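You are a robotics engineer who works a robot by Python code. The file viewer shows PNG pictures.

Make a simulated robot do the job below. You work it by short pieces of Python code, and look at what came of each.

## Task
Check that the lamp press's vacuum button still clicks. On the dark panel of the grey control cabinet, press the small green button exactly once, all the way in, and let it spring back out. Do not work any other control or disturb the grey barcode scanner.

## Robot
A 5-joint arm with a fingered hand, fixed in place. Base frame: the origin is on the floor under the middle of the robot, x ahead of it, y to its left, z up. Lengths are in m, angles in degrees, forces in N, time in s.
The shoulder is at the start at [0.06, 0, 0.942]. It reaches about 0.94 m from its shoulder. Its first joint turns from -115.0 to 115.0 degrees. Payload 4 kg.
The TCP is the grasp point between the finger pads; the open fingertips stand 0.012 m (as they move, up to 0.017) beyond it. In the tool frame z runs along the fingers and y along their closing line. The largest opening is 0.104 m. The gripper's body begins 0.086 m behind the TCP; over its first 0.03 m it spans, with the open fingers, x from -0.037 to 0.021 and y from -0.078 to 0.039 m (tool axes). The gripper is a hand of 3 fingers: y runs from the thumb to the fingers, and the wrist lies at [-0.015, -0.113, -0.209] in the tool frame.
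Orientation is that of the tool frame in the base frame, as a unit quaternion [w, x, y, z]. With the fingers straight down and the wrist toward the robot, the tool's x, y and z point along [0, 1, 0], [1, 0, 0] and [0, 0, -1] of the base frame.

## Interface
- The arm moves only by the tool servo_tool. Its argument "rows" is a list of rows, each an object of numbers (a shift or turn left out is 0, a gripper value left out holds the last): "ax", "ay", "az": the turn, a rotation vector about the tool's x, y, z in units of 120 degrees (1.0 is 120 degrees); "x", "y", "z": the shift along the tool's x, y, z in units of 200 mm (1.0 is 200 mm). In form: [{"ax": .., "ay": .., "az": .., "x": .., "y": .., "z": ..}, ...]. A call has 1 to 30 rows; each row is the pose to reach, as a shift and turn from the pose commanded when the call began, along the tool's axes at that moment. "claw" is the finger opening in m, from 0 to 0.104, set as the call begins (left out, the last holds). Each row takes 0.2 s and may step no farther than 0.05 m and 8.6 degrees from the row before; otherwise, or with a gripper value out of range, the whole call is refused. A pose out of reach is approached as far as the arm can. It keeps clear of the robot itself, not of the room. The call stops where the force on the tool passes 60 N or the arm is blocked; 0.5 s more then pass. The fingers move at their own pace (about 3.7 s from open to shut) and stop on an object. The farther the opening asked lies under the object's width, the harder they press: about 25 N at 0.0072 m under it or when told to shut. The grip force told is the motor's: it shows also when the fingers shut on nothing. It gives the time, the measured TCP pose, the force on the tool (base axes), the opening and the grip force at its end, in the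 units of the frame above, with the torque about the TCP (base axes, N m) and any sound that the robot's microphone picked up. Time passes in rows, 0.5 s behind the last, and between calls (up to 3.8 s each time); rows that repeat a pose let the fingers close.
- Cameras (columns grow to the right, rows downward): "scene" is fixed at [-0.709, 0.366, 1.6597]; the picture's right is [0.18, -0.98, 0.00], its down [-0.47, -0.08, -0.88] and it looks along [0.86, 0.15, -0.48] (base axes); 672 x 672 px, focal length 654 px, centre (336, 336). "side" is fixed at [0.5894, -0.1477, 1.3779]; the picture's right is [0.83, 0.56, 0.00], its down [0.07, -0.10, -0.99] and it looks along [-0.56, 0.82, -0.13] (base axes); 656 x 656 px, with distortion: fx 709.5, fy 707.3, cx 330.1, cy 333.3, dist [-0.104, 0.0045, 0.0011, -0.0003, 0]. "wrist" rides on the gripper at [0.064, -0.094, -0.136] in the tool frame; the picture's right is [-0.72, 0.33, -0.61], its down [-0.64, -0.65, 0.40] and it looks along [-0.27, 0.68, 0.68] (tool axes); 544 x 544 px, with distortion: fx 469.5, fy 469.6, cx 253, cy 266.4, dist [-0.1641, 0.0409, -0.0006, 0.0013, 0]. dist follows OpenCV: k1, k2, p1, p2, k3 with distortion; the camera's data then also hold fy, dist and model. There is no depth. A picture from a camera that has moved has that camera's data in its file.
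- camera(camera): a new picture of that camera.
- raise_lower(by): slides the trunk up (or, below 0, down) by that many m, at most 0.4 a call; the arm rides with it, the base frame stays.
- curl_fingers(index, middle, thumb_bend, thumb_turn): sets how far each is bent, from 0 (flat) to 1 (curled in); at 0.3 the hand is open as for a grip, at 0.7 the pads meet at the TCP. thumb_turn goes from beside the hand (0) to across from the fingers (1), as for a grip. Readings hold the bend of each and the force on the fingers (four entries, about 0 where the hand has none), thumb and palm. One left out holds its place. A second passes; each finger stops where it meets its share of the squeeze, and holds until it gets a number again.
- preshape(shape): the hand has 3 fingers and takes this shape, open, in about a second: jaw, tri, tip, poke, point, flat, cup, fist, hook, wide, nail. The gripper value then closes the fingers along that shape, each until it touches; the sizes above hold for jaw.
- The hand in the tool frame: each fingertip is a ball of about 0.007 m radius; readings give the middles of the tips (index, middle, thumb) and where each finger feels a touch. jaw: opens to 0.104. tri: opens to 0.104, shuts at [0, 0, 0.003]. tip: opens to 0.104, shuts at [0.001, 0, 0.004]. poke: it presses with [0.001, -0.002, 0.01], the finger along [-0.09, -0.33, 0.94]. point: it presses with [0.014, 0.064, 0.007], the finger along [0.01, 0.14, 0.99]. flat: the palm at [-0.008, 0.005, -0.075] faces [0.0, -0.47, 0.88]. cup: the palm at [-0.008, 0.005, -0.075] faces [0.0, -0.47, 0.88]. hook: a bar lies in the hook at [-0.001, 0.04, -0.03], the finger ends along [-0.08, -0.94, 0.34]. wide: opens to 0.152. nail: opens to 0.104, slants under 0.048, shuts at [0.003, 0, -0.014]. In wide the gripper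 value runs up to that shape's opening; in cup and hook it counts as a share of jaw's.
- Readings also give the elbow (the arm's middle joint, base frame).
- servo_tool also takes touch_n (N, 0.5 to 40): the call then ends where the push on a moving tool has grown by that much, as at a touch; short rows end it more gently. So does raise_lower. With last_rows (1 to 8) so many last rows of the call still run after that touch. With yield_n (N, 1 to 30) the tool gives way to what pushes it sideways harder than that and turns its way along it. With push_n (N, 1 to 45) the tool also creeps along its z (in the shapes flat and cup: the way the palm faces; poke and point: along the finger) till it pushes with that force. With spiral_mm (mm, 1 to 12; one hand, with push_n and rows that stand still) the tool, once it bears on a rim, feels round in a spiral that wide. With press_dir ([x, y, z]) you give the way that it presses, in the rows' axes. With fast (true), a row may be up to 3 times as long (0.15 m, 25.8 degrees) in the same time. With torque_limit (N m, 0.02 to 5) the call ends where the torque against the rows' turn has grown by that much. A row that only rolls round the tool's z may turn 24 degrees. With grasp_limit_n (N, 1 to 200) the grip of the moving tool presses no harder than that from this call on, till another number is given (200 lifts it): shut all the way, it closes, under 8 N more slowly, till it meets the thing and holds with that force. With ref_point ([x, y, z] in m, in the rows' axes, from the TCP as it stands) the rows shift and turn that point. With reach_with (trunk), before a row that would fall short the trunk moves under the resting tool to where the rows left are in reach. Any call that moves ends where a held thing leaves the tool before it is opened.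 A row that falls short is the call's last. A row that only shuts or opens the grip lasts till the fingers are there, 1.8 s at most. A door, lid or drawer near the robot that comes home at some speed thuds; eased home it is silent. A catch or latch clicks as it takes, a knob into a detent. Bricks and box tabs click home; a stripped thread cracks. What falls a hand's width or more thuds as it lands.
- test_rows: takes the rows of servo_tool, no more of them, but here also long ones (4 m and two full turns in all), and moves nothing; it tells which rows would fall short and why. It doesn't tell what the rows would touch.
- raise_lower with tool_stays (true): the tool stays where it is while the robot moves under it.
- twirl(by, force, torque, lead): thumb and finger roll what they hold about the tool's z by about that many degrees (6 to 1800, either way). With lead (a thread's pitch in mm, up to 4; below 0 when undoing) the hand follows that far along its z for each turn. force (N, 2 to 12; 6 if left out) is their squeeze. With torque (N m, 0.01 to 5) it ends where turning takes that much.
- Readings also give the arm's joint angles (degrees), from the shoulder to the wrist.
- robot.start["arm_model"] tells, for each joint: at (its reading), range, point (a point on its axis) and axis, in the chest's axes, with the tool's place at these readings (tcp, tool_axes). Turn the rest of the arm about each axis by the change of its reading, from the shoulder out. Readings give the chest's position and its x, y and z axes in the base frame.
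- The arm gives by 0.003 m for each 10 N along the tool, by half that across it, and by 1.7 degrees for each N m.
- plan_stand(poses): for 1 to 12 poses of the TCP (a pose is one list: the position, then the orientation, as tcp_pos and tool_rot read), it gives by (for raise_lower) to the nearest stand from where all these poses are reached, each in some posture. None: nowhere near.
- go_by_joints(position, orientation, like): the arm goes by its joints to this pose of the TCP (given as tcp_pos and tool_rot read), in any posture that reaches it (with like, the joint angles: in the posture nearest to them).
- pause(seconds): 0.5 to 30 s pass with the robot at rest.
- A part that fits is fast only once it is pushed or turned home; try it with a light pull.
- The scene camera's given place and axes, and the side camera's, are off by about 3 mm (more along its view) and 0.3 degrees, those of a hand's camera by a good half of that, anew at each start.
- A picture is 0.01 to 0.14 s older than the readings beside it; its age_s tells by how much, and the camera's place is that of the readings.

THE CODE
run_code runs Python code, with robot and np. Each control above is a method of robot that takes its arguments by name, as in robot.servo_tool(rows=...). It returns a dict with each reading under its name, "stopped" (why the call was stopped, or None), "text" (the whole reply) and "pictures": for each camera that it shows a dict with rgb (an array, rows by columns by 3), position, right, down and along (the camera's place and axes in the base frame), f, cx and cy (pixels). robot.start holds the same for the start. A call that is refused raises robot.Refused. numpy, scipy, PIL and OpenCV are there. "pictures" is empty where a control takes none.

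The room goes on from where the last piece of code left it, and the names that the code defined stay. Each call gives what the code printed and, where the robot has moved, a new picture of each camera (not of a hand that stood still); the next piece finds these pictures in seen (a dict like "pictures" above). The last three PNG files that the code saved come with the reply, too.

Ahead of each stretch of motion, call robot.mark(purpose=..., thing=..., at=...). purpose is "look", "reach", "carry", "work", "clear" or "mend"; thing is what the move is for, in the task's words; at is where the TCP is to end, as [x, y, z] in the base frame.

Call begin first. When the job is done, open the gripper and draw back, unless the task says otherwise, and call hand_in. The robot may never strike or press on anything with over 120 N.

Request:
begin()

```text
The code runs in /workdir/runs/start0.
clock: 0.0
tcp_pos: [0.1451, 0.2619, 1.3404]
tool_rot: [0.0, 0.184, 0.983, 0.0]
force: [0.7, -0.5, 0.1]
torque: [0.02, 0.02, 0.0]
opening: 0.1035
gripper_force: 0.1
shape: jaw
bend: [0.3, 0.3, 0.3, 0.97]
finger forces: [0.1, 0.0, 0.1, 0.0, 0.0, 0.0]
fingertips: [[0.0066, 0.0579, 0.0034], [-0.011, 0.0597, 0.0039], [-0.0004, -0.0595, 0.0018]]
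joint angles: [-68.8, -17.8, 0.0, 63.8, 0.0, 97.0, 0.1]
elbow: [0.036, -0.0647, 1.2765]
trunk travel left (down, up): [-0.455, 0.535]
chest position: [-0.0004, -0.0007, 0.942]
chest axes: [[1.0, 0.0, 0.0], [0.0, 1.0, -0.0001], [0.0, 0.0001, 1.0]]
at 0 s; pictures: scene, wrist, side
```

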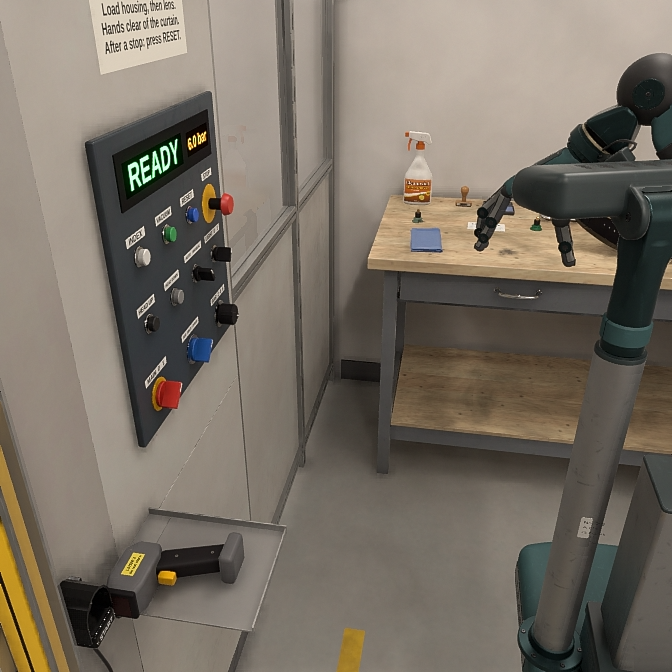

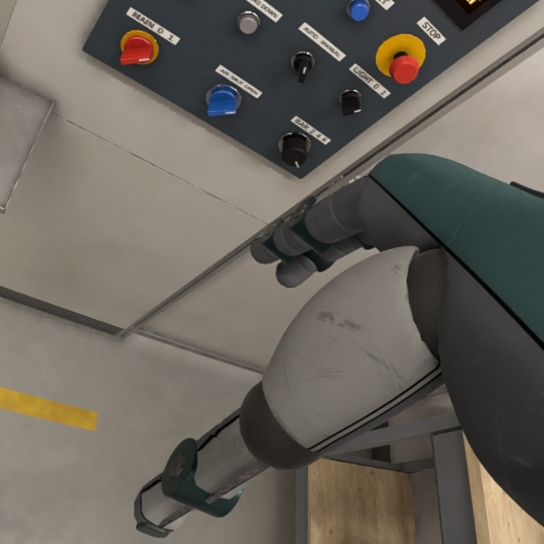

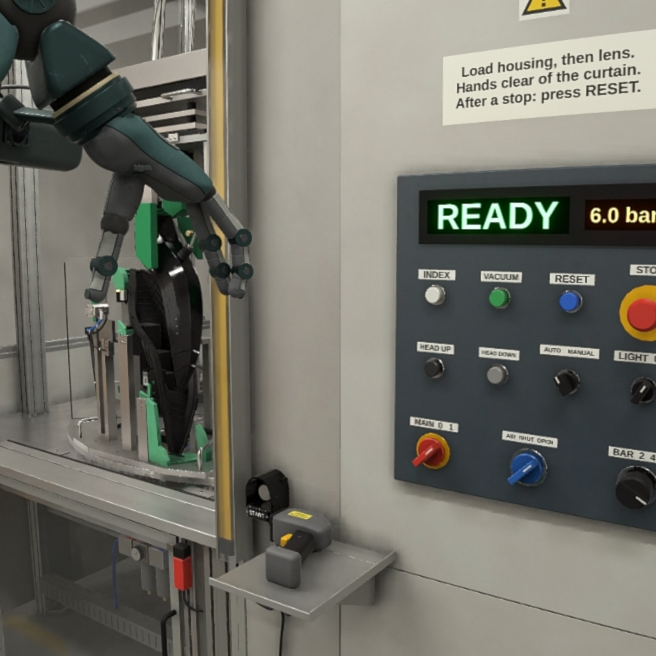

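```python
import numpy as np, cv2, json
from PIL import Image
S=robot.start
for k,v in S.items():
    if k not in('pictures','text'): print(k, v)
P=S['pictures']
for n,p in P.items():
    print(n,{k:v for k,v in p.items() if k!='rgb'})
def crop(img,x0,y0,x1,y1,s,name):
    Image.fromarray(img[y0:y1,x0:x1]).resize(((x1-x0)*s,(y1-y0)*s),Image.BICUBIC).save(name)
crop(P['scene']['rgb'],110,160,260,310,7,'a.png')
crop(P['side']['rgb'],410,250,656,420,5,'b.png')
```

```text
stopped None
clock 0.0
tcp_pos [0.1451, 0.2619, 1.3404]
tool_rot [0.0, 0.184, 0.983, 0.0]
force [0.7, -0.5, 0.1]
torque [0.02, 0.02, 0.0]
opening 0.1035
gripper_force 0.1
shape jaw
bend [0.3, 0.3, 0.3, 0.97]
finger forces [0.1, 0.0, 0.1, 0.0, 0.0, 0.0]
fingertips [[0.0066, 0.0579, 0.0034], [-0.011, 0.0597, 0.0039], [-0.0004, -0.0595, 0.0018]]
joint angles [-68.8, -17.8, 0.0, 63.8, 0.0, 97.0, 0.1]
elbow [0.036, -0.0647, 1.2765]
trunk travel left (down, up) [-0.455, 0.535]
chest position [-0.0004, -0.0007, 0.942]
chest axes [[1.0, 0.0, 0.0], [0.0, 1.0, -0.0001], [0.0, 0.0001, 1.0]]
arm_model {'at': [-68.84, -17.78, 0.0, 63.82, 0.0, 96.98, 0.07], 'range': [[-112.0, 112.0], [-18.0, 155.0], [0.0, 0.0], [2.0, 147.0], [0.0, 0.0], [-115.0, 115.0], [-172.0, 172.0]], 'point': [[0.06, -0.0001, -0.0999], [0.06, -0.0001, 0.0001], [0.0488, -0.0291, 0.097], [0.0355, -0.0636, 0.3346], [0.0556, -0.0116, 0.4403], [0.1183, 0.1503, 0.6077], [0.1335, 0.1896, 0.5518]], 'axis': [[0.0, 0.0001, -1.0], [-0.9326, 0.3609, 0.0001], [0.0, 0.0, 0.0], [-0.9326, 0.3609, 0.0001], [0.0, 0.0, 0.0], [-0.9326, 0.3609, 0.0001], [0.217, 0.5609, -0.7989]], 'slides': [False, False, False, False, False, False, False], 'tcp': [0.1451, 0.2615, 0.3984], 'tool_axes': [[-0.9322, 0.3618, 0.0008], [0.3618, 0.9322, -0.0005], [-0.0009, -0.0002, -1.0]]}
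scene {'position': array([-0.709 ,  0.366 ,  1.6597]), 'right': array([ 0.1758, -0.9844,  0.    ]), 'down': array([-0.4717, -0.0842, -0.8777]), 'along': array([ 0.8641,  0.1543, -0.4791]), 'f': 653.9, 'cx': 336.0, 'cy': 336.0, 'age_s': 0.085}
wrist {'position': array([0.0522, 0.196 , 1.4765]), 'right': array([0.7892, 0.0442, 0.6125]), 'down': array([ 0.3609, -0.8405, -0.4042]), 'along': array([ 0.4969,  0.54  , -0.6793]), 'f': 469.5, 'cx': 253.0, 'cy': 266.4, 'fy': 469.6, 'dist': array([-0.1641,  0.0409, -0.0006,  0.0013,  0.    ]), 'model': 'radial', 'age_s': 0.049}
side {'position': array([ 0.5894, -0.1477,  1.3779]), 'right': array([0.8281, 0.5605, 0.    ]), 'down': array([ 0.071 , -0.1049, -0.9919]), 'along': array([-0.556 ,  0.8215, -0.1267]), 'f': 709.5, 'cx': 330.1, 'cy': 333.3, 'fy': 707.3, 'dist': array([-0.104 ,  0.0045,  0.0011, -0.0003,  0.    ]), 'model': 'radial', 'age_s': 0.109}
at 0 s; pictures: a.png, b.png
```

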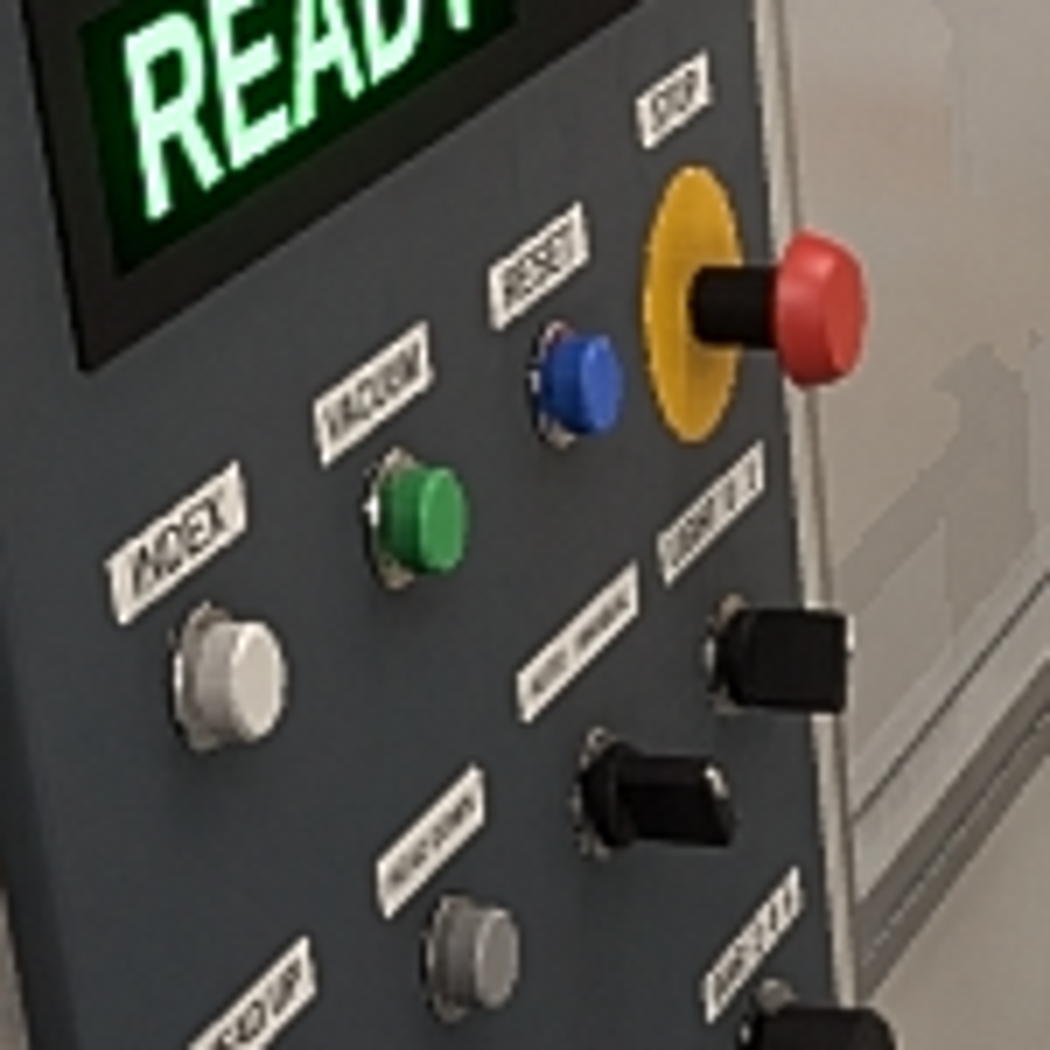

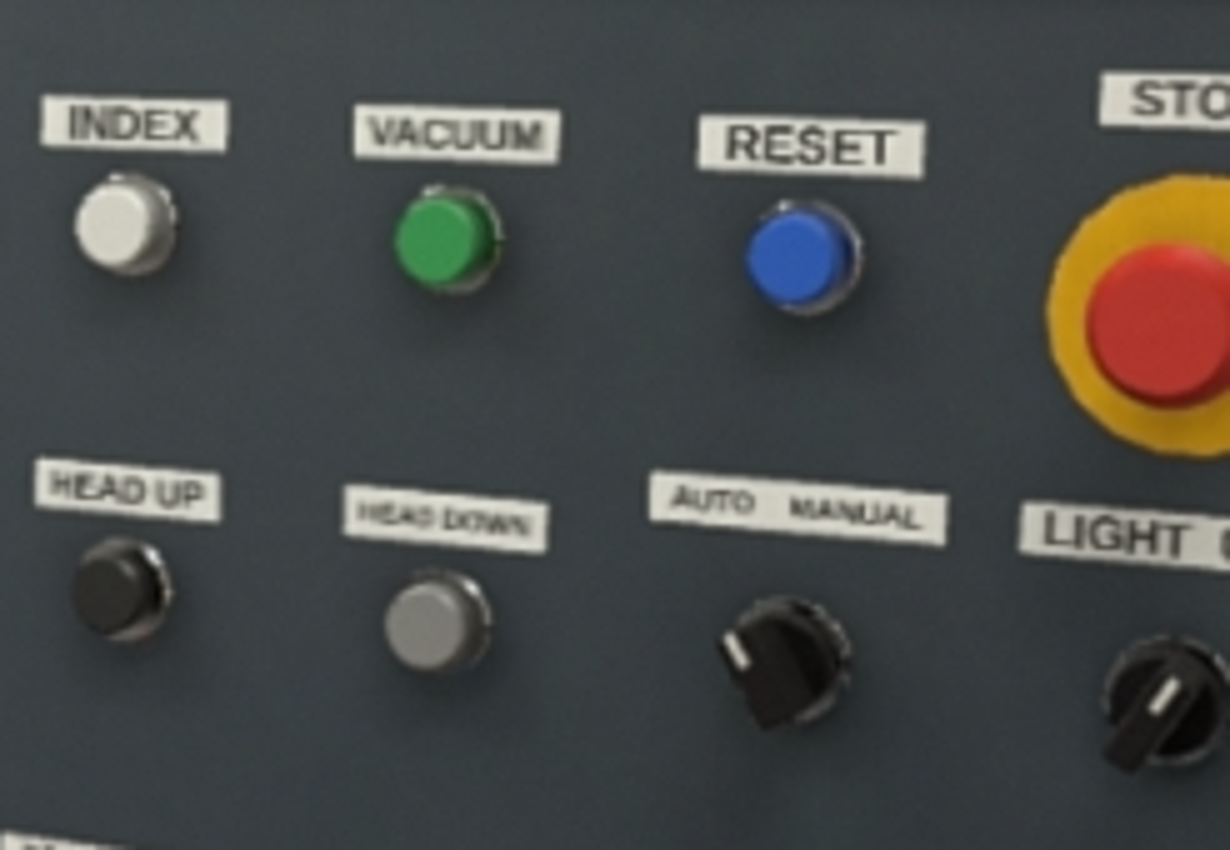

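```python
def ray(p,u,v):
    K=np.array([[p['f'],0,p['cx']],[0,p.get('fy',p['f']),p['cy']],[0,0,1.]])
    d=np.array(p.get('dist',np.zeros(5)),float)
    xy=cv2.undistortPointsIter(np.array([[[u,v]]],float),K,d,None,None,(3,100,1e-10))[0,0]
    r=xy[0]*p['right']+xy[1]*p['down']+p['along']
    return np.array(p['position']),r/np.linalg.norm(r)
def proj(p,X):
    X=np.atleast_2d(X)-p['position']
    c=np.stack([X@p['right'],X@p['down'],X@p['along']],1)
    K=np.array([[p['f'],0,p['cx']],[0,p.get('fy',p['f']),p['cy']],[0,0,1.]])
    return cv2.projectPoints(c,np.zeros(3),np.zeros(3),K,np.array(p.get('dist',np.zeros(5)),float))[0][:,0]
def tri(rs):
    A=sum(np.eye(3)-np.outer(d,d) for o,d in rs); b=sum((np.eye(3)-np.outer(d,d))@o for o,d in rs)
    X=np.linalg.solve(A,b)
    return X,[np.linalg.norm(np.cross(X-o,d)) for o,d in rs]
sc=lambda x,y:(110+x/7,160+y/7)
sd=lambda x,y:(410+x/5,250+y/5)
F={'green':(sc(444,520),sd(433,241)),'white':(sc(260,680),sd(110,227)),'blue':(sc(600,384),sd(789,259)),'grey':(sc(498,957),sd(423,627)),'red':(sc(840,310),sd(1163,322)),
'idxTL':(sc(108,562),sd(42,95)),'idxBR':(sc(246,522),sd(227,153)),'vacTL':(sc(313,405),sd(355,104)),'vacTR':(sc(427,321),sd(561,110)),'vacBR':(sc(433,381),sd(558,164)),'resTR':(sc(582,200),sd(926,121)),'resBL':(sc(497,330),sd(698,169)),
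'hdTL':(sc(377,862),sd(345,486)),'hdBR':(sc(485,818),sd(547,553)),'amTR':(sc(636,563),sd(948,495)),'amBL':(sc(524,722),sd(650,519)),'stopTL':(sc(637,98),sd(1101,73)),'liBL':(sc(665,585),sd(1020,553))}
W={}
for k,(a,b) in F.items():
    X,e=tri([ray(P['scene'],*a),ray(P['side'],*b)]);W[k]=X
    print(k,X.round(4),np.round(e,4),proj(P['wrist'],X).round(1))
L=np.array([W[k] for k in list(W)[5:]])
u,s,vt=np.linalg.svd(L-L.mean(0));print(s,vt[2],L.mean(0))
for k in list(W)[:5]: print(k,(W[k]-L.mean(0))@vt[2])
crop(P['wrist']['rgb'],200,0,460,180,5,'a.png')
```

```text
green [0.2298 0.799  1.3009] [0.001 0.001] [[301.8 -38. ]]
white [0.1299 0.7986 1.3007] [0.0008 0.0008] [[236.1 -91.9]]
blue [0.3299 0.7993 1.3008] [0.0009 0.0009] [[358.2  11. ]]
grey [0.2299 0.7993 1.1905] [0.0012 0.0012] [[247.1  24.6]]
red [0.4308 0.7713 1.2913] [0.0018 0.0018] [[404.6  70.9]]
idxTL [0.0997 0.8122 1.3378] [0.0015 0.0015] [[ 235.1 -141.7]]
idxBR [0.1608 0.8124 1.3234] [0.0003 0.0003] [[270.  -94.4]]
vacTL [0.2    0.8126 1.3377] [0.0014 0.0014] [[303.5 -82.2]]
vacTR [0.2614 0.8115 1.3377] [0.0013 0.0013] [[340.8 -48.3]]
vacBR [0.261  0.8117 1.3231] [0.0009 0.0009] [[332.2 -39.6]]
resTR [0.3614 0.812  1.3379] [0.0011 0.0011] [[394.1   1.7]]
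resBL [0.3006 0.8119 1.3231] [0.001 0.001] [[354.3 -19.7]]
hdTL [0.1999 0.8124 1.2273] [0.0009 0.0009] [[246.5 -13.4]]
hdBR [0.261  0.8125 1.2127] [0.0014 0.0014] [[275.4  21.5]]
amTR [0.3713 0.8119 1.2385] [0.0014 0.0014] [[345.3  54.6]]
amBL [0.2905 0.8124 1.2255] [0.0008 0.0008] [[297.7  27.5]]
stopTL [0.4056 0.8124 1.3519] [0.0009 0.0009] [[422.9  15.1]]
liBL [0.3908 0.8124 1.2249] [0.0011 0.0011] [[347.7  68. ]]
[0.3249977  0.18765839 0.00105852] [-7.90343902e-04 -9.99997118e-01 -2.26714019e-03] [0.2741582  0.81218579 1.29242251]
green 0.013237546360873409
white 0.013631158570596689
blue 0.012826367470180629
grey 0.013139695901789579
red 0.04079665172850625
at 0 s; pictures: a.png
```

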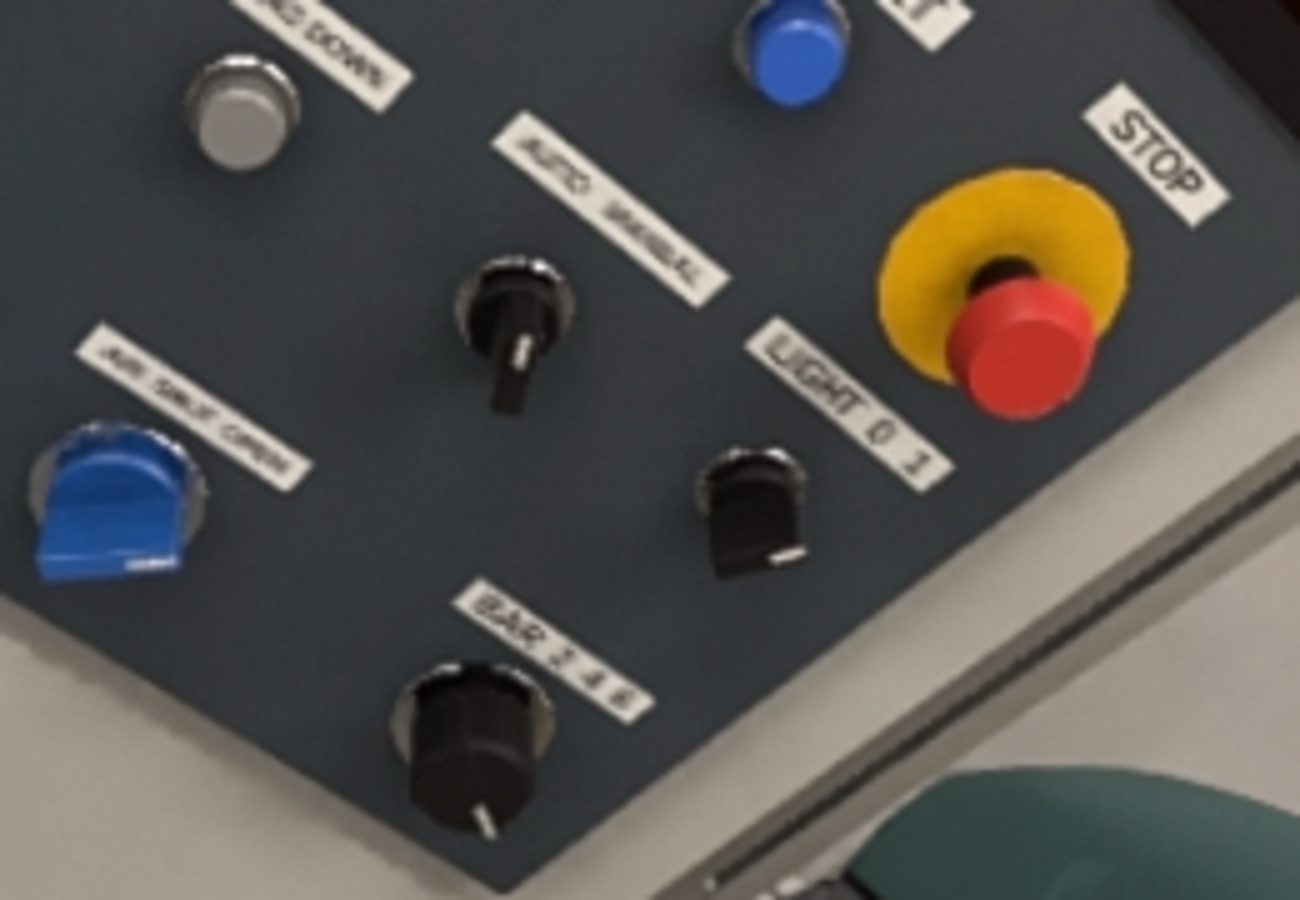

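```python
from scipy.spatial.transform import Rotation as Rot
from scipy.optimize import least_squares
M=S['arm_model'];J=[0,1,3,5,6]
q0=np.array(M['at'])[J];rng=np.array(M['range'])[J]
chest=np.array(S['chest position'])
R00=Rot.from_matrix(np.array(M['tool_axes']).T).as_matrix()
def fk(q,pts=False):
    R=np.eye(3);t=np.zeros(3);o=[]
    for i,j in enumerate(J):
        a=np.array(M['axis'][j]);a=a/np.linalg.norm(a);p=np.array(M['point'][j])
        o.append(R@p+t+chest)
        Ri=Rot.from_rotvec(a*np.radians(q[i]-q0[i])).as_matrix()
        t=t+R@(p-Ri@p);R=R@Ri
    out=(R@np.array(M['tcp'])+t+chest,R@R00)
    return out+(np.array(o),) if pts else out
def qR(q): return Rot.from_quat([q[1],q[2],q[3],q[0]]).as_matrix()
def Rq(R): x=Rot.from_matrix(R).as_quat();return [x[3],x[0],x[1],x[2]]
tip=np.array([0.001,-0.002,0.01]);fd=np.array([-0.09,-0.33,0.94]);fd/=np.linalg.norm(fd)
def ik(X,d,qi):
    def f(q):
        p,R=fk(q);return np.r_[(p+R@tip-X)*10,R@fd-d]
    r=least_squares(f,qi,bounds=(rng[:,0],rng[:,1]),xtol=1e-12,ftol=1e-12,gtol=1e-12);return r.x,r.cost
B=np.array([0.230,0.799,1.300])
print(fk(q0),qR(S['tool_rot']))
for d in ([0,1,0],[0,1,-0.15],[0.1,1,-0.15]):
  d=np.array(d,float);d/=np.linalg.norm(d)
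  for off in(-0.04,0,0.015):
    q,c=ik(B+[0,off,0],d,np.array([-75,50,50,-40,0.]))
    p,R,o=fk(q,True);print(d.round(2),off,q.round(1),'%.1e'%c,p.round(3),'elbow',o[2].round(3),'wrist',o[3].round(3),np.round(Rq(R),3))
  print(R.round(2)); print(robot.plan_stand(poses=[list(map(float,p))+list(map(float,Rq(R)))])['text'])
```

```text
(array([0.1447, 0.2608, 1.3404]), array([[-9.32248086e-01,  3.61818563e-01, -9.13377409e-04],
       [ 3.61818868e-01,  9.32248396e-01, -1.88339404e-04],
       [ 7.83349931e-04, -5.06056229e-04, -9.99999565e-01]])) [[-0.93229782  0.36169155  0.        ]
 [ 0.36169155  0.93229782  0.        ]
 [ 0.          0.         -1.        ]]
[0. 1. 0.] -0.04 [-75.   43.1  60.1 -68.3  24.3] 1.3e-29 [0.232 0.749 1.298] elbow [0.127 0.249 1.164] wrist [0.218 0.591 1.12 ] [-0.105  0.071  0.569  0.812]
[0. 1. 0.] 0 [-75.7  53.7  41.3 -60.2  23.4] 2.8e-30 [0.232 0.789 1.298] elbow [0.132 0.286 1.113] wrist [0.22  0.631 1.12 ] [-0.102  0.067  0.57   0.813]
[0. 1. 0.] 0.015 [-76.   59.9  29.7 -54.9  23. ] 8.1e-30 [0.232 0.804 1.298] elbow [0.135 0.302 1.08 ] wrist [0.221 0.646 1.12 ] [-0.102  0.066  0.57   0.813]
[[-0.97  0.24 -0.01]
 [-0.09 -0.33  0.94]
 [ 0.22  0.91  0.34]]
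by: None
[ 0.    0.99 -0.15] -0.04 [-75.   36.8  66.3 -59.5  24.1] 1.5e-29 [0.231 0.749 1.3  ] elbow [0.12  0.225 1.191] wrist [0.212 0.566 1.147] [-0.109  0.095  0.626  0.766]
[ 0.    0.99 -0.15] 0 [-75.8  45.9  50.7 -53.2  23.2] 1.2e-29 [0.231 0.789 1.3  ] elbow [0.126 0.261 1.151] wrist [0.214 0.606 1.147] [-0.106  0.09   0.627  0.767]
[ 0.    0.99 -0.15] 0.015 [-76.   50.3  43.  -49.9  22.8] 3.5e-29 [0.231 0.804 1.3  ] elbow [0.128 0.276 1.13 ] wrist [0.214 0.621 1.147] [-0.105  0.088  0.627  0.767]
[[-0.96  0.27  0.  ]
 [-0.05 -0.19  0.98]
 [ 0.27  0.94  0.2 ]]
by: 0.2
[ 0.1   0.98 -0.15] -0.04 [-75.3  36.9  66.3 -60.7  16.9] 5.0e-30 [0.231 0.749 1.3  ] elbow [0.119 0.225 1.191] wrist [0.209 0.568 1.146] [-0.048  0.088  0.627  0.773]
[ 0.1   0.98 -0.15] 0 [-76.1  46.   50.8 -54.3  16. ] 1.6e-29 [0.231 0.789 1.3  ] elbow [0.125 0.261 1.151] wrist [0.211 0.607 1.146] [-0.045  0.083  0.628  0.773]
[ 0.1   0.98 -0.15] 0.015 [-76.3  50.3  43.1 -51.   15.7] 6.8e-29 [0.231 0.804 1.3  ] elbow [0.127 0.276 1.13 ] wrist [0.211 0.622 1.146] [-0.044  0.082  0.628  0.773]
[[-0.98  0.17  0.07]
 [ 0.03 -0.21  0.98]
 [ 0.18  0.96  0.2 ]]
by: 0.2
at 0 s; pictures: scene, wrist, side
```

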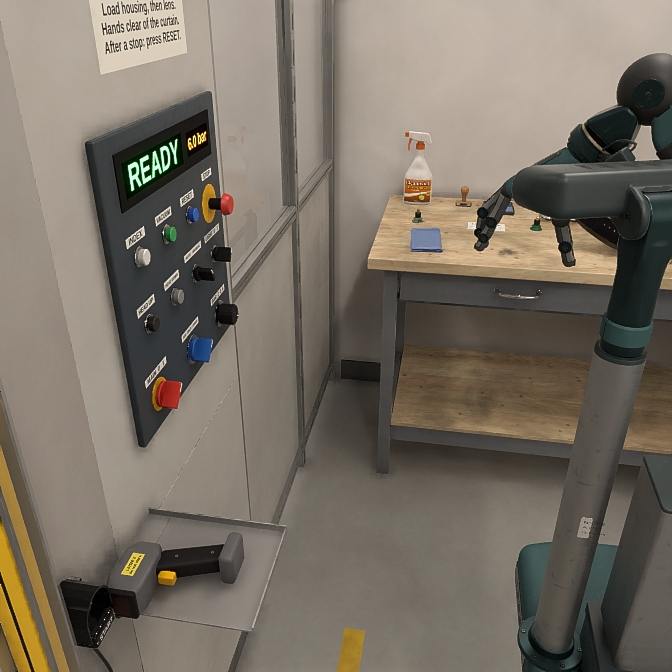

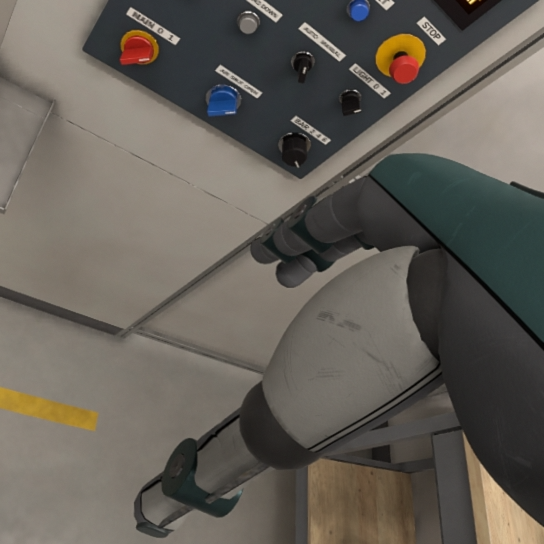

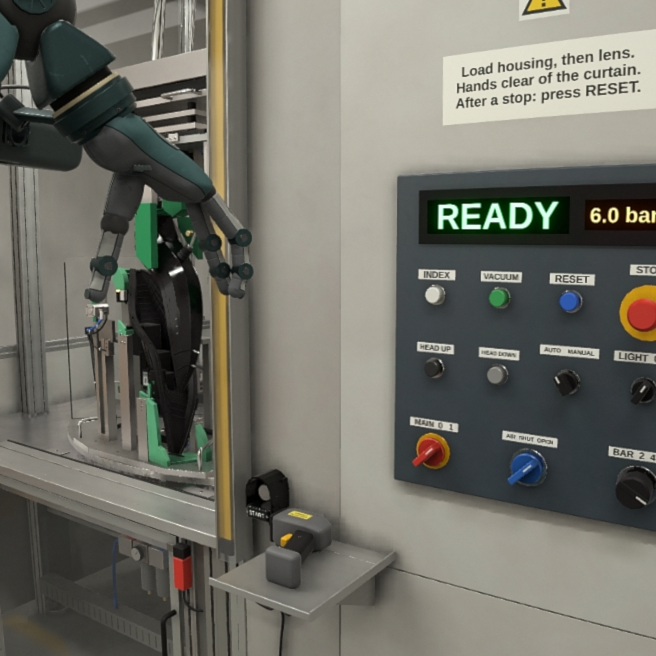

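```python
def mkrows(p0,R0,poses):
    rows=[]
    for p,R in poses:
        s=R0.T@(p-p0)/0.2;a=np.degrees(Rot.from_matrix(R0.T@R).as_rotvec())/120
        rows.append(dict(x=float(s[0]),y=float(s[1]),z=float(s[2]),ax=float(a[0]),ay=float(a[1]),az=float(a[2])))
    return rows
pc=np.array(S['tcp_pos']);Rc=qR(S['tool_rot'])
for d in ([0,1,0],[0,1,-0.15],[0,1,-0.3]):
  d=np.array(d,float);d/=np.linalg.norm(d)
  q,c=ik(B+[0,-0.04,0],d,np.array([-75,50,50,-40,0.]))
  poses=[fk(q0+(q-q0)*s) for s in np.linspace(0,1,21)[1:]]
  for off in(-0.02,0,0.015): poses.append(fk(ik(B+[0,off,0],d,q)[0]))
  print(d,robot.test_rows(rows=mkrows(pc,Rc,poses))['text'])
  print(robot.plan_stand(poses=[list(map(float,p))+list(map(float,Rq(R))) for p,R in poses[-4:]])['text'])
print(np.array([p for p,R in poses]).round(3))
```

```text
[0. 1. 0.] every row is in reach
fingertips at the last pose, as now bent (base frame): [[0.24, 0.787, 1.354], [0.256, 0.789, 1.351], [0.217, 0.825, 1.245]]
by: None
[ 0.          0.98893635 -0.14834045] every row is in reach
fingertips at the last pose, as now bent (base frame): [[0.241, 0.795, 1.356], [0.258, 0.797, 1.353], [0.215, 0.817, 1.244]]
by: 0.2
[ 0.          0.95782629 -0.28734789] every row is in reach
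fingertips at the last pose, as now bent (base frame): [[0.243, 0.803, 1.358], [0.259, 0.804, 1.354], [0.214, 0.809, 1.245]]
by: 0.2
[[0.158 0.303 1.342]
 [0.171 0.343 1.343]
 [0.183 0.383 1.344]
 [0.193 0.421 1.345]
 [0.203 0.458 1.346]
 [0.212 0.493 1.347]
 [0.22  0.526 1.348]
 [0.226 0.557 1.348]
 [0.232 0.586 1.348]
 [0.237 0.613 1.348]
 [0.24  0.638 1.347]
 [0.243 0.66  1.345]
 [0.245 0.68  1.343]
 [0.245 0.697 1.34 ]
 [0.245 0.712 1.336]
 [0.244 0.725 1.331]
 [0.242 0.735 1.325]
 [0.239 0.742 1.318]
 [0.236 0.747 1.31 ]
 [0.231 0.749 1.301]
 [0.231 0.769 1.301]
 [0.231 0.789 1.301]
 [0.231 0.804 1.301]]
at 0 s; pictures: scene, wrist, side
```

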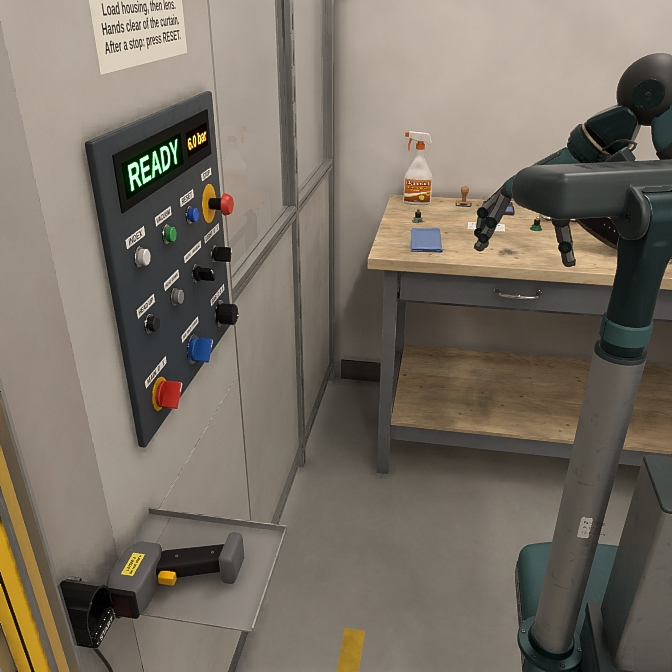

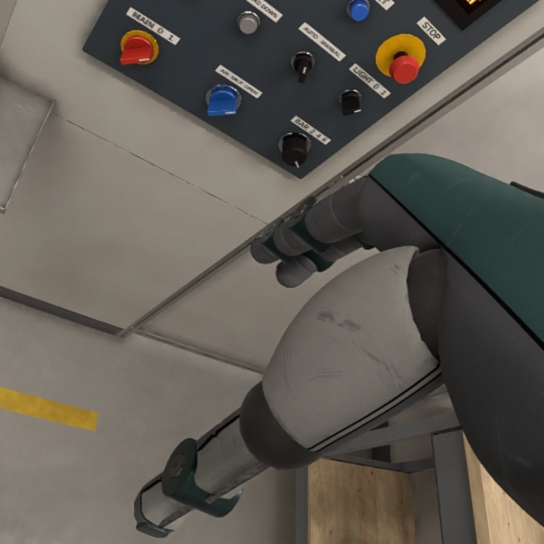

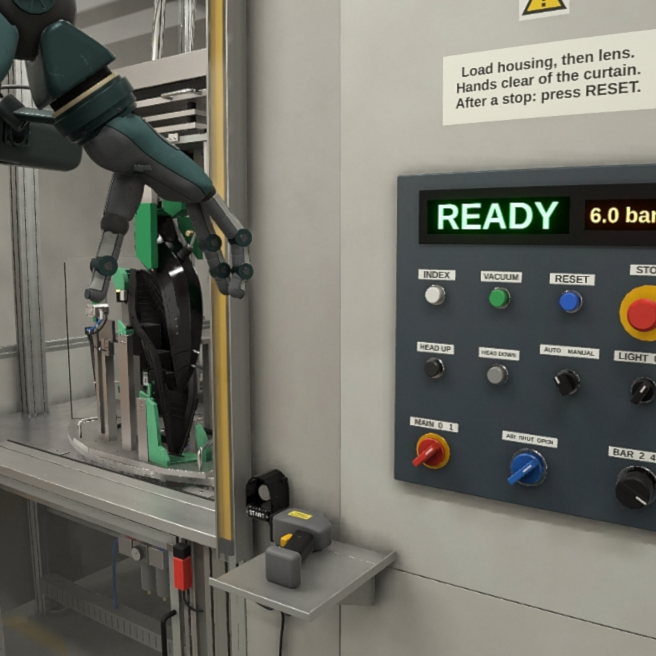

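```python
d=np.array([0,1,-0.12]);d/=np.linalg.norm(d)
qpre,c=ik(B+[0,-0.035,0],d,np.array([-75,50,50,-40,0.]))
robot.mark(purpose="reach",thing="small green vacuum button",at=[float(x) for x in fk(qpre)[0]])
r=robot.preshape(shape="poke");print(r['text'])
```

```text
clock: 1.6
tcp_pos: [0.1451, 0.2619, 1.3404]
tool_rot: [0.0, 0.184, 0.983, 0.0]
force: [-0.8, -0.2, -0.1]
torque: [0.02, 0.01, 0.0]
opening: 0.0
gripper_force: 0.1
shape: poke
bend: [0.65, 0.91, 1.0, 0.92]
finger forces: [0.0, 0.0, 0.0, 0.0, 0.0, 0.1]
fingertips: [[0.0008, 0.0066, 0.0044], [-0.0087, -0.0027, -0.0451], [0.012, 0.0017, -0.0383]]
joint angles: [-68.9, -17.8, 0.0, 63.8, 0.0, 97.0, 0.1]
elbow: [0.0375, -0.0653, 1.2755]
trunk travel left (down, up): [-0.455, 0.535]
chest position: [-0.0004, -0.0007, 0.942]
chest axes: [[1.0, 0.0, 0.0], [0.0, 1.0, -0.0001], [0.0, 0.0001, 1.0]]
at 2 s; pictures: scene, wrist, side
```

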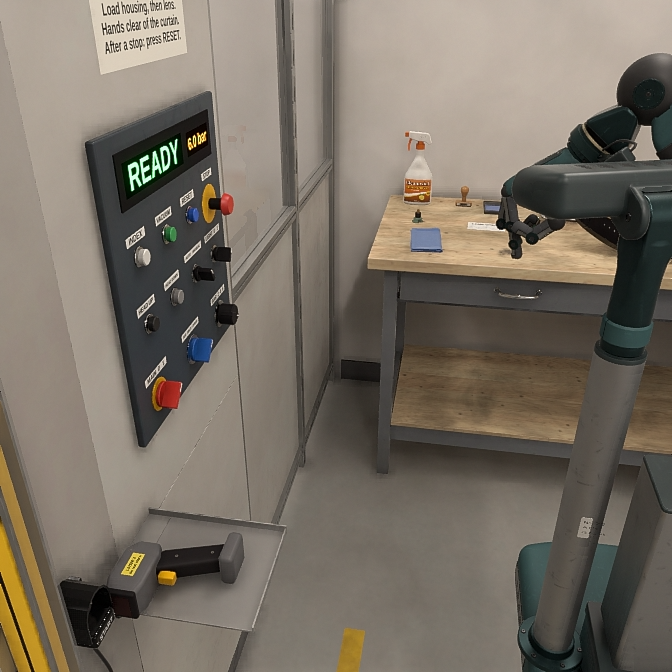

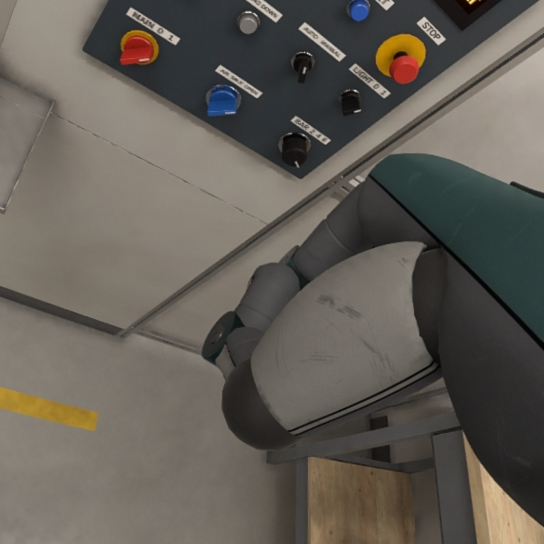

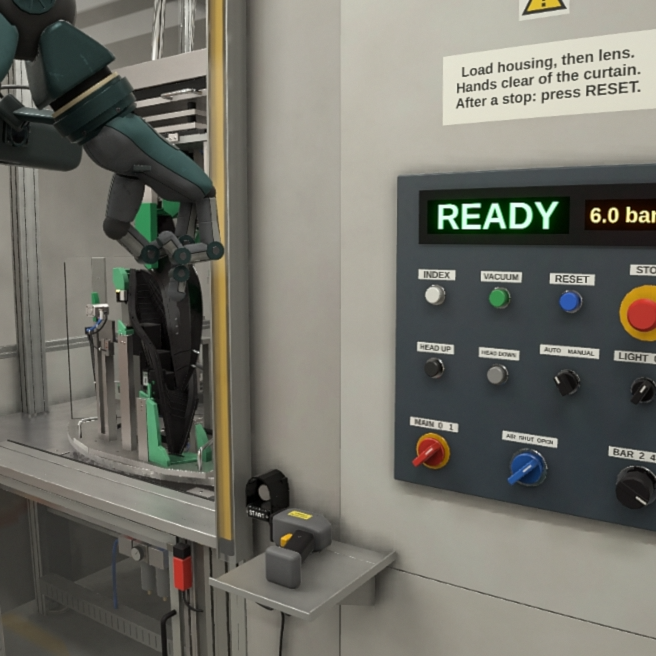

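```python
def ik_pr(X,pitch,roll,qi):
    def f(q):
        p,R=fk(q);return np.r_[(p-X)*1000,q[1]+q[2]+q[3]-pitch,q[4]-roll]
    r=least_squares(f,qi,bounds=(rng[:,0],rng[:,1]));return r.x
pe,Re=fk(qpre);ps=fk(q0)[0]
N=18;q=q0.copy();poses=[]
for t in np.linspace(0,1,N+1)[1:]:
    s=t*t*(3-2*t)
    q=ik_pr(ps+(pe-ps)*s,q0[1:4].sum()+(qpre[1:4].sum()-q0[1:4].sum())*s,q0[4]+(qpre[4]-q0[4])*s,q)
    poses.append(fk(q))
rows=mkrows(pc,Rc,poses)
t=robot.test_rows(rows=rows)['text'];print(t)
print(max(np.degrees(Rot.from_matrix(a[1].T@b[1]).magnitude()) for a,b in zip(poses,poses[1:])),pe)
if t.startswith('every row'):
    r=robot.servo_tool(rows=rows);print(r['text']);pc,Rc=poses[-1]
```

```text
would fall short: row 8 (row 8: joint 2 at its end (1 is at the shoulder); short by 0.028 m and 8.0 degrees; another posture of the arm reaches the last pose; with reach_with the robot looks for a place from which the rows are in reach)
fingertips at the last pose, as now bent (base frame): [[0.232, 0.757, 1.307], [0.239, 0.711, 1.283], [0.22, 0.716, 1.295]]
11.138297671091268 [0.23146003 0.75388023 1.29932287]
at 2 s; pictures: scene, wrist, side
```

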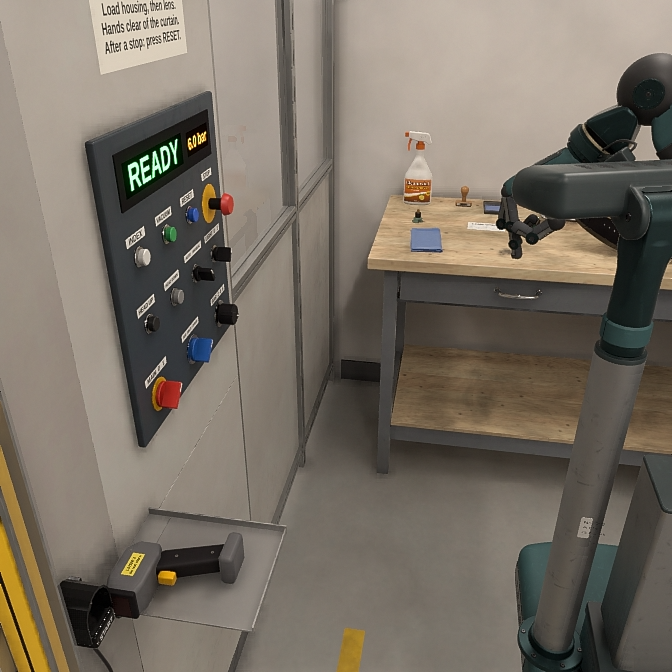

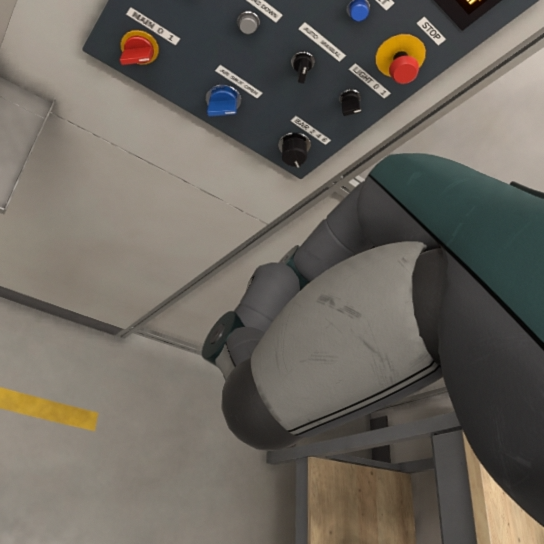

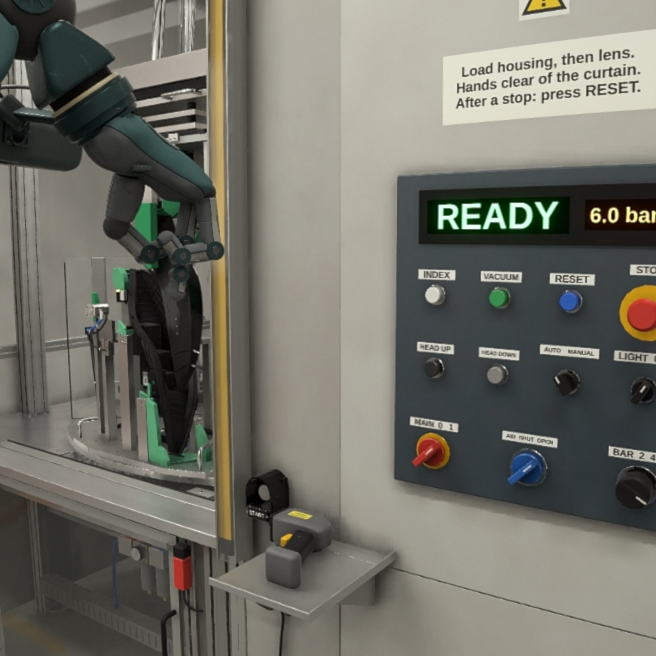

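```python
N=20
v=np.minimum(1,np.minimum((np.arange(N)+.7)/4,(N-np.arange(N)-.3)/4));ss=np.cumsum(v)/v.sum()
poses=[fk(q0+(qpre-q0)*s) for s in ss]
allp=[(pc,Rc)]+poses
st=max(np.linalg.norm(a[0]-b[0]) for a,b in zip(allp,allp[1:]));an=max(np.degrees(Rot.from_matrix(a[1].T@b[1]).magnitude()) for a,b in zip(allp,allp[1:]))
box=np.array([[x,y,z] for x in(-.028,.023) for y in(-.055,.041) for z in(-.129,.01)])
ymax=max((p+box@R.T)[:,1].max() for p,R in poses)
rows=mkrows(pc,Rc,poses)
t=robot.test_rows(rows=rows)['text'];print(t,st,an,ymax)
if t.startswith('every row') and st<.05 and an<8.6 and ymax<0.79:
    r=robot.servo_tool(rows=rows);print(r['text']);pc,Rc=poses[-1];print(pc,Rq(Rc))
```

```text
every row is in reach
fingertips at the last pose, as now bent (base frame): [[0.232, 0.757, 1.307], [0.239, 0.711, 1.283], [0.22, 0.716, 1.295]] 0.05293974600435357 6.394462070560428 0.7773447363235082
at 2 s; pictures: scene, wrist, side
```

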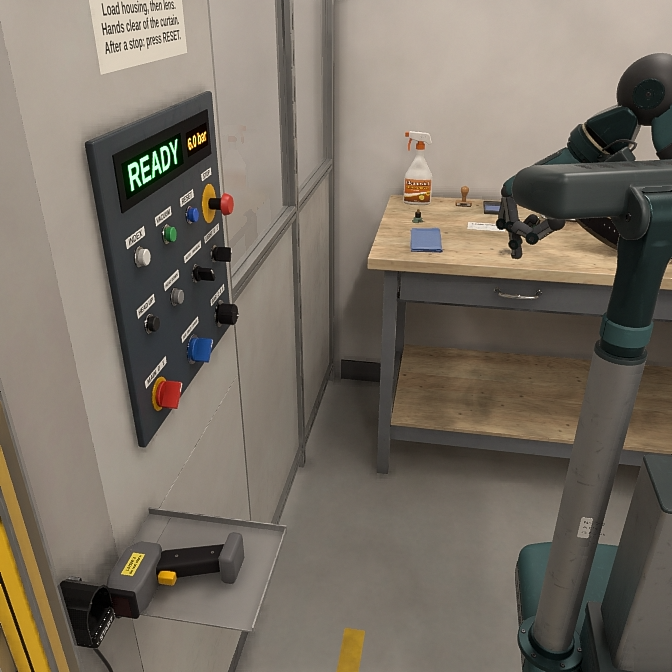

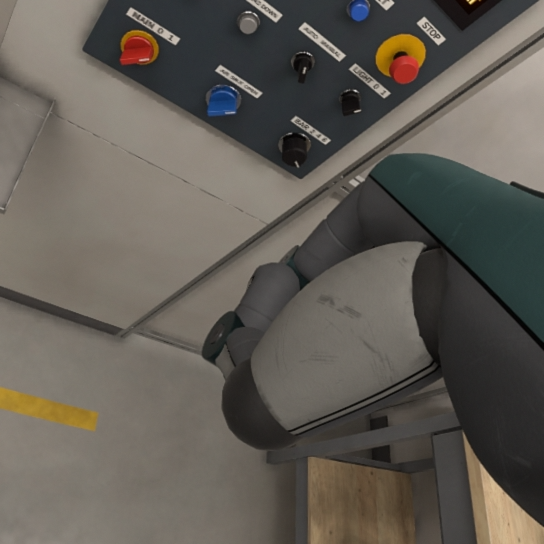

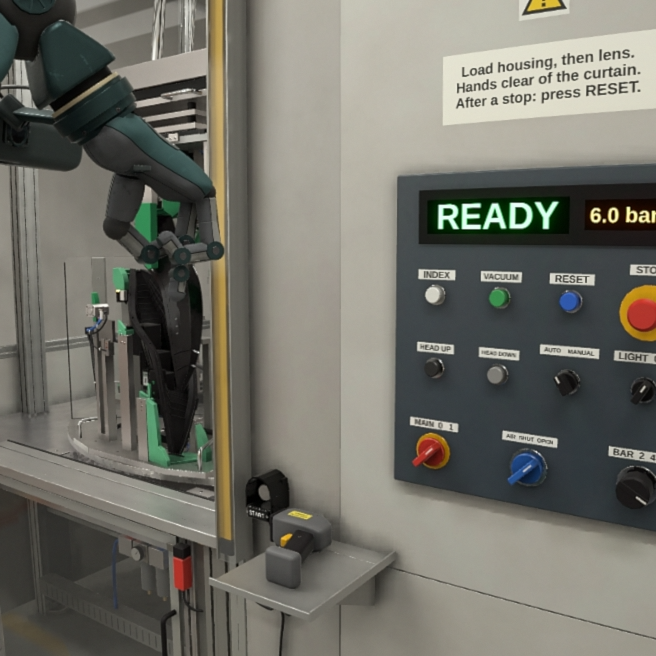

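```python
N=23
v=np.minimum(1,np.minimum((np.arange(N)+.7)/5,(N-np.arange(N)-.3)/4));ss=np.cumsum(v)/v.sum()
poses=[fk(q0+(qpre-q0)*s) for s in ss]
allp=[(pc,Rc)]+poses
st=max(np.linalg.norm(a[0]-b[0]) for a,b in zip(allp,allp[1:]))
rows=mkrows(pc,Rc,poses)
t=robot.test_rows(rows=rows)['text'];print(t,st)
if t.startswith('every row') and st<.05:
    r=robot.servo_tool(rows=rows);print(r['text']);pc,Rc=poses[-1];print(pc,Rq(Rc))
```

```text
every row is in reach
fingertips at the last pose, as now bent (base frame): [[0.232, 0.757, 1.307], [0.239, 0.711, 1.283], [0.22, 0.716, 1.295]] 0.045744413846440506
clock: 6.7
tcp_pos: [0.2304, 0.7531, 1.2977]
tool_rot: [-0.11, 0.089, 0.616, 0.775]
force: [0.1, -0.4, 0.0]
torque: [-0.01, 0.02, 0.02]
opening: 0.0
gripper_force: 0.0
shape: poke
bend: [0.71, 0.93, 1.0, 1.0]
finger forces: [0.0, 0.0, 0.0, 0.0, 0.1, 0.1]
fingertips: [[0.0023, 0.0014, 0.0035], [-0.0092, -0.0041, -0.0471], [0.0056, -0.0029, -0.041]]
joint angles: [-75.1, 38.6, 0.0, 64.3, 0.0, -60.8, 24.1]
elbow: [0.1214, 0.2334, 1.186]
joints allow a turn about the tool's z of: [0.0, 0.0]
trunk travel left (down, up): [-0.455, 0.535]
chest position: [-0.0005, -0.0005, 0.942]
chest axes: [[1.0, 0.0, 0.0001], [0.0, 1.0, -0.0003], [-0.0001, 0.0003, 1.0]]
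[0.23146003 0.75388023 1.29932287] [np.float64(-0.10829159755327944), np.float64(0.08949285634783759), np.float64(0.6150111536459003), np.float64(0.7759028543917096)]
at 7 s; pictures: scene, wrist, side
```

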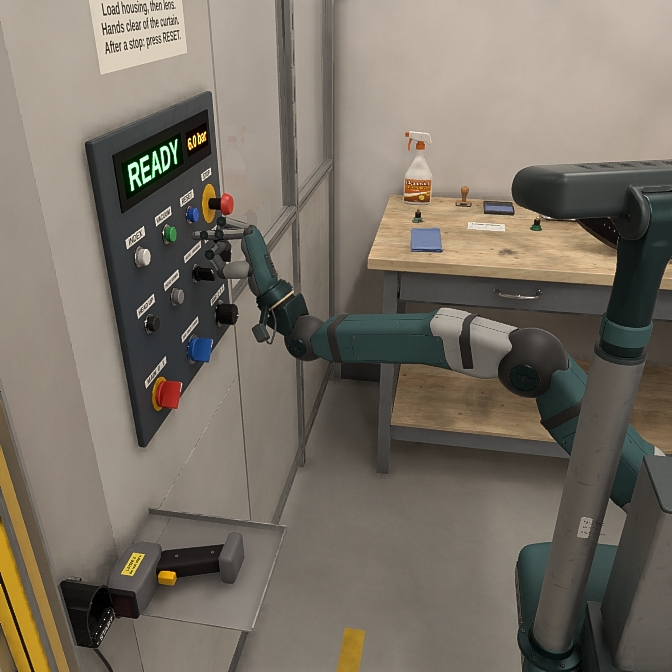

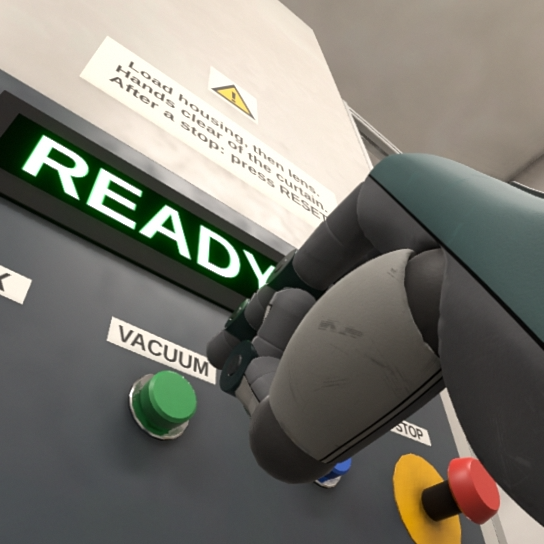

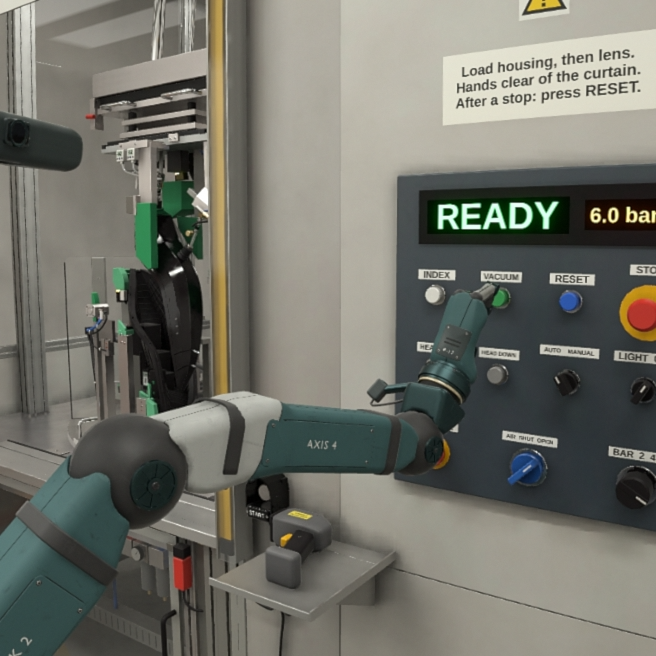

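```python
pre=dict(seen)
w=seen['wrist'];tc=np.array(r['tcp_pos'])+qR(r['tool_rot'])@np.array(r['fingertips'][0])
print('tip centre',tc)
def overlay(p,box,s,name,pts):
    x0,y0,x1,y1=box
    im=np.array(Image.fromarray(p['rgb'][y0:y1,x0:x1]).resize(((x1-x0)*s,(y1-y0)*s),Image.BICUBIC))
    for u,v in proj(p,np.array(pts)): cv2.circle(im,(int((u-x0)*s),int((v-y0)*s)),3,(255,0,255),-1)
    Image.fromarray(im).save(name)
ring=[B+0.0115*np.array([np.cos(a),0,np.sin(a)]) for a in np.linspace(0,2*np.pi,13)]
overlay(w,(110,300,270,460),6,'a.png',[B,tc]+ring)
overlay(seen['scene'],(145,200,245,280),10,'b.png',[B,tc])
print(proj(w,B),proj(w,tc))
```

```text
tip centre [0.22859276 0.75606628 1.30042673]
[[169.90019914 405.34916543]] [[226.63680343 357.69069587]]
at 7 s; pictures: a.png, b.png
```

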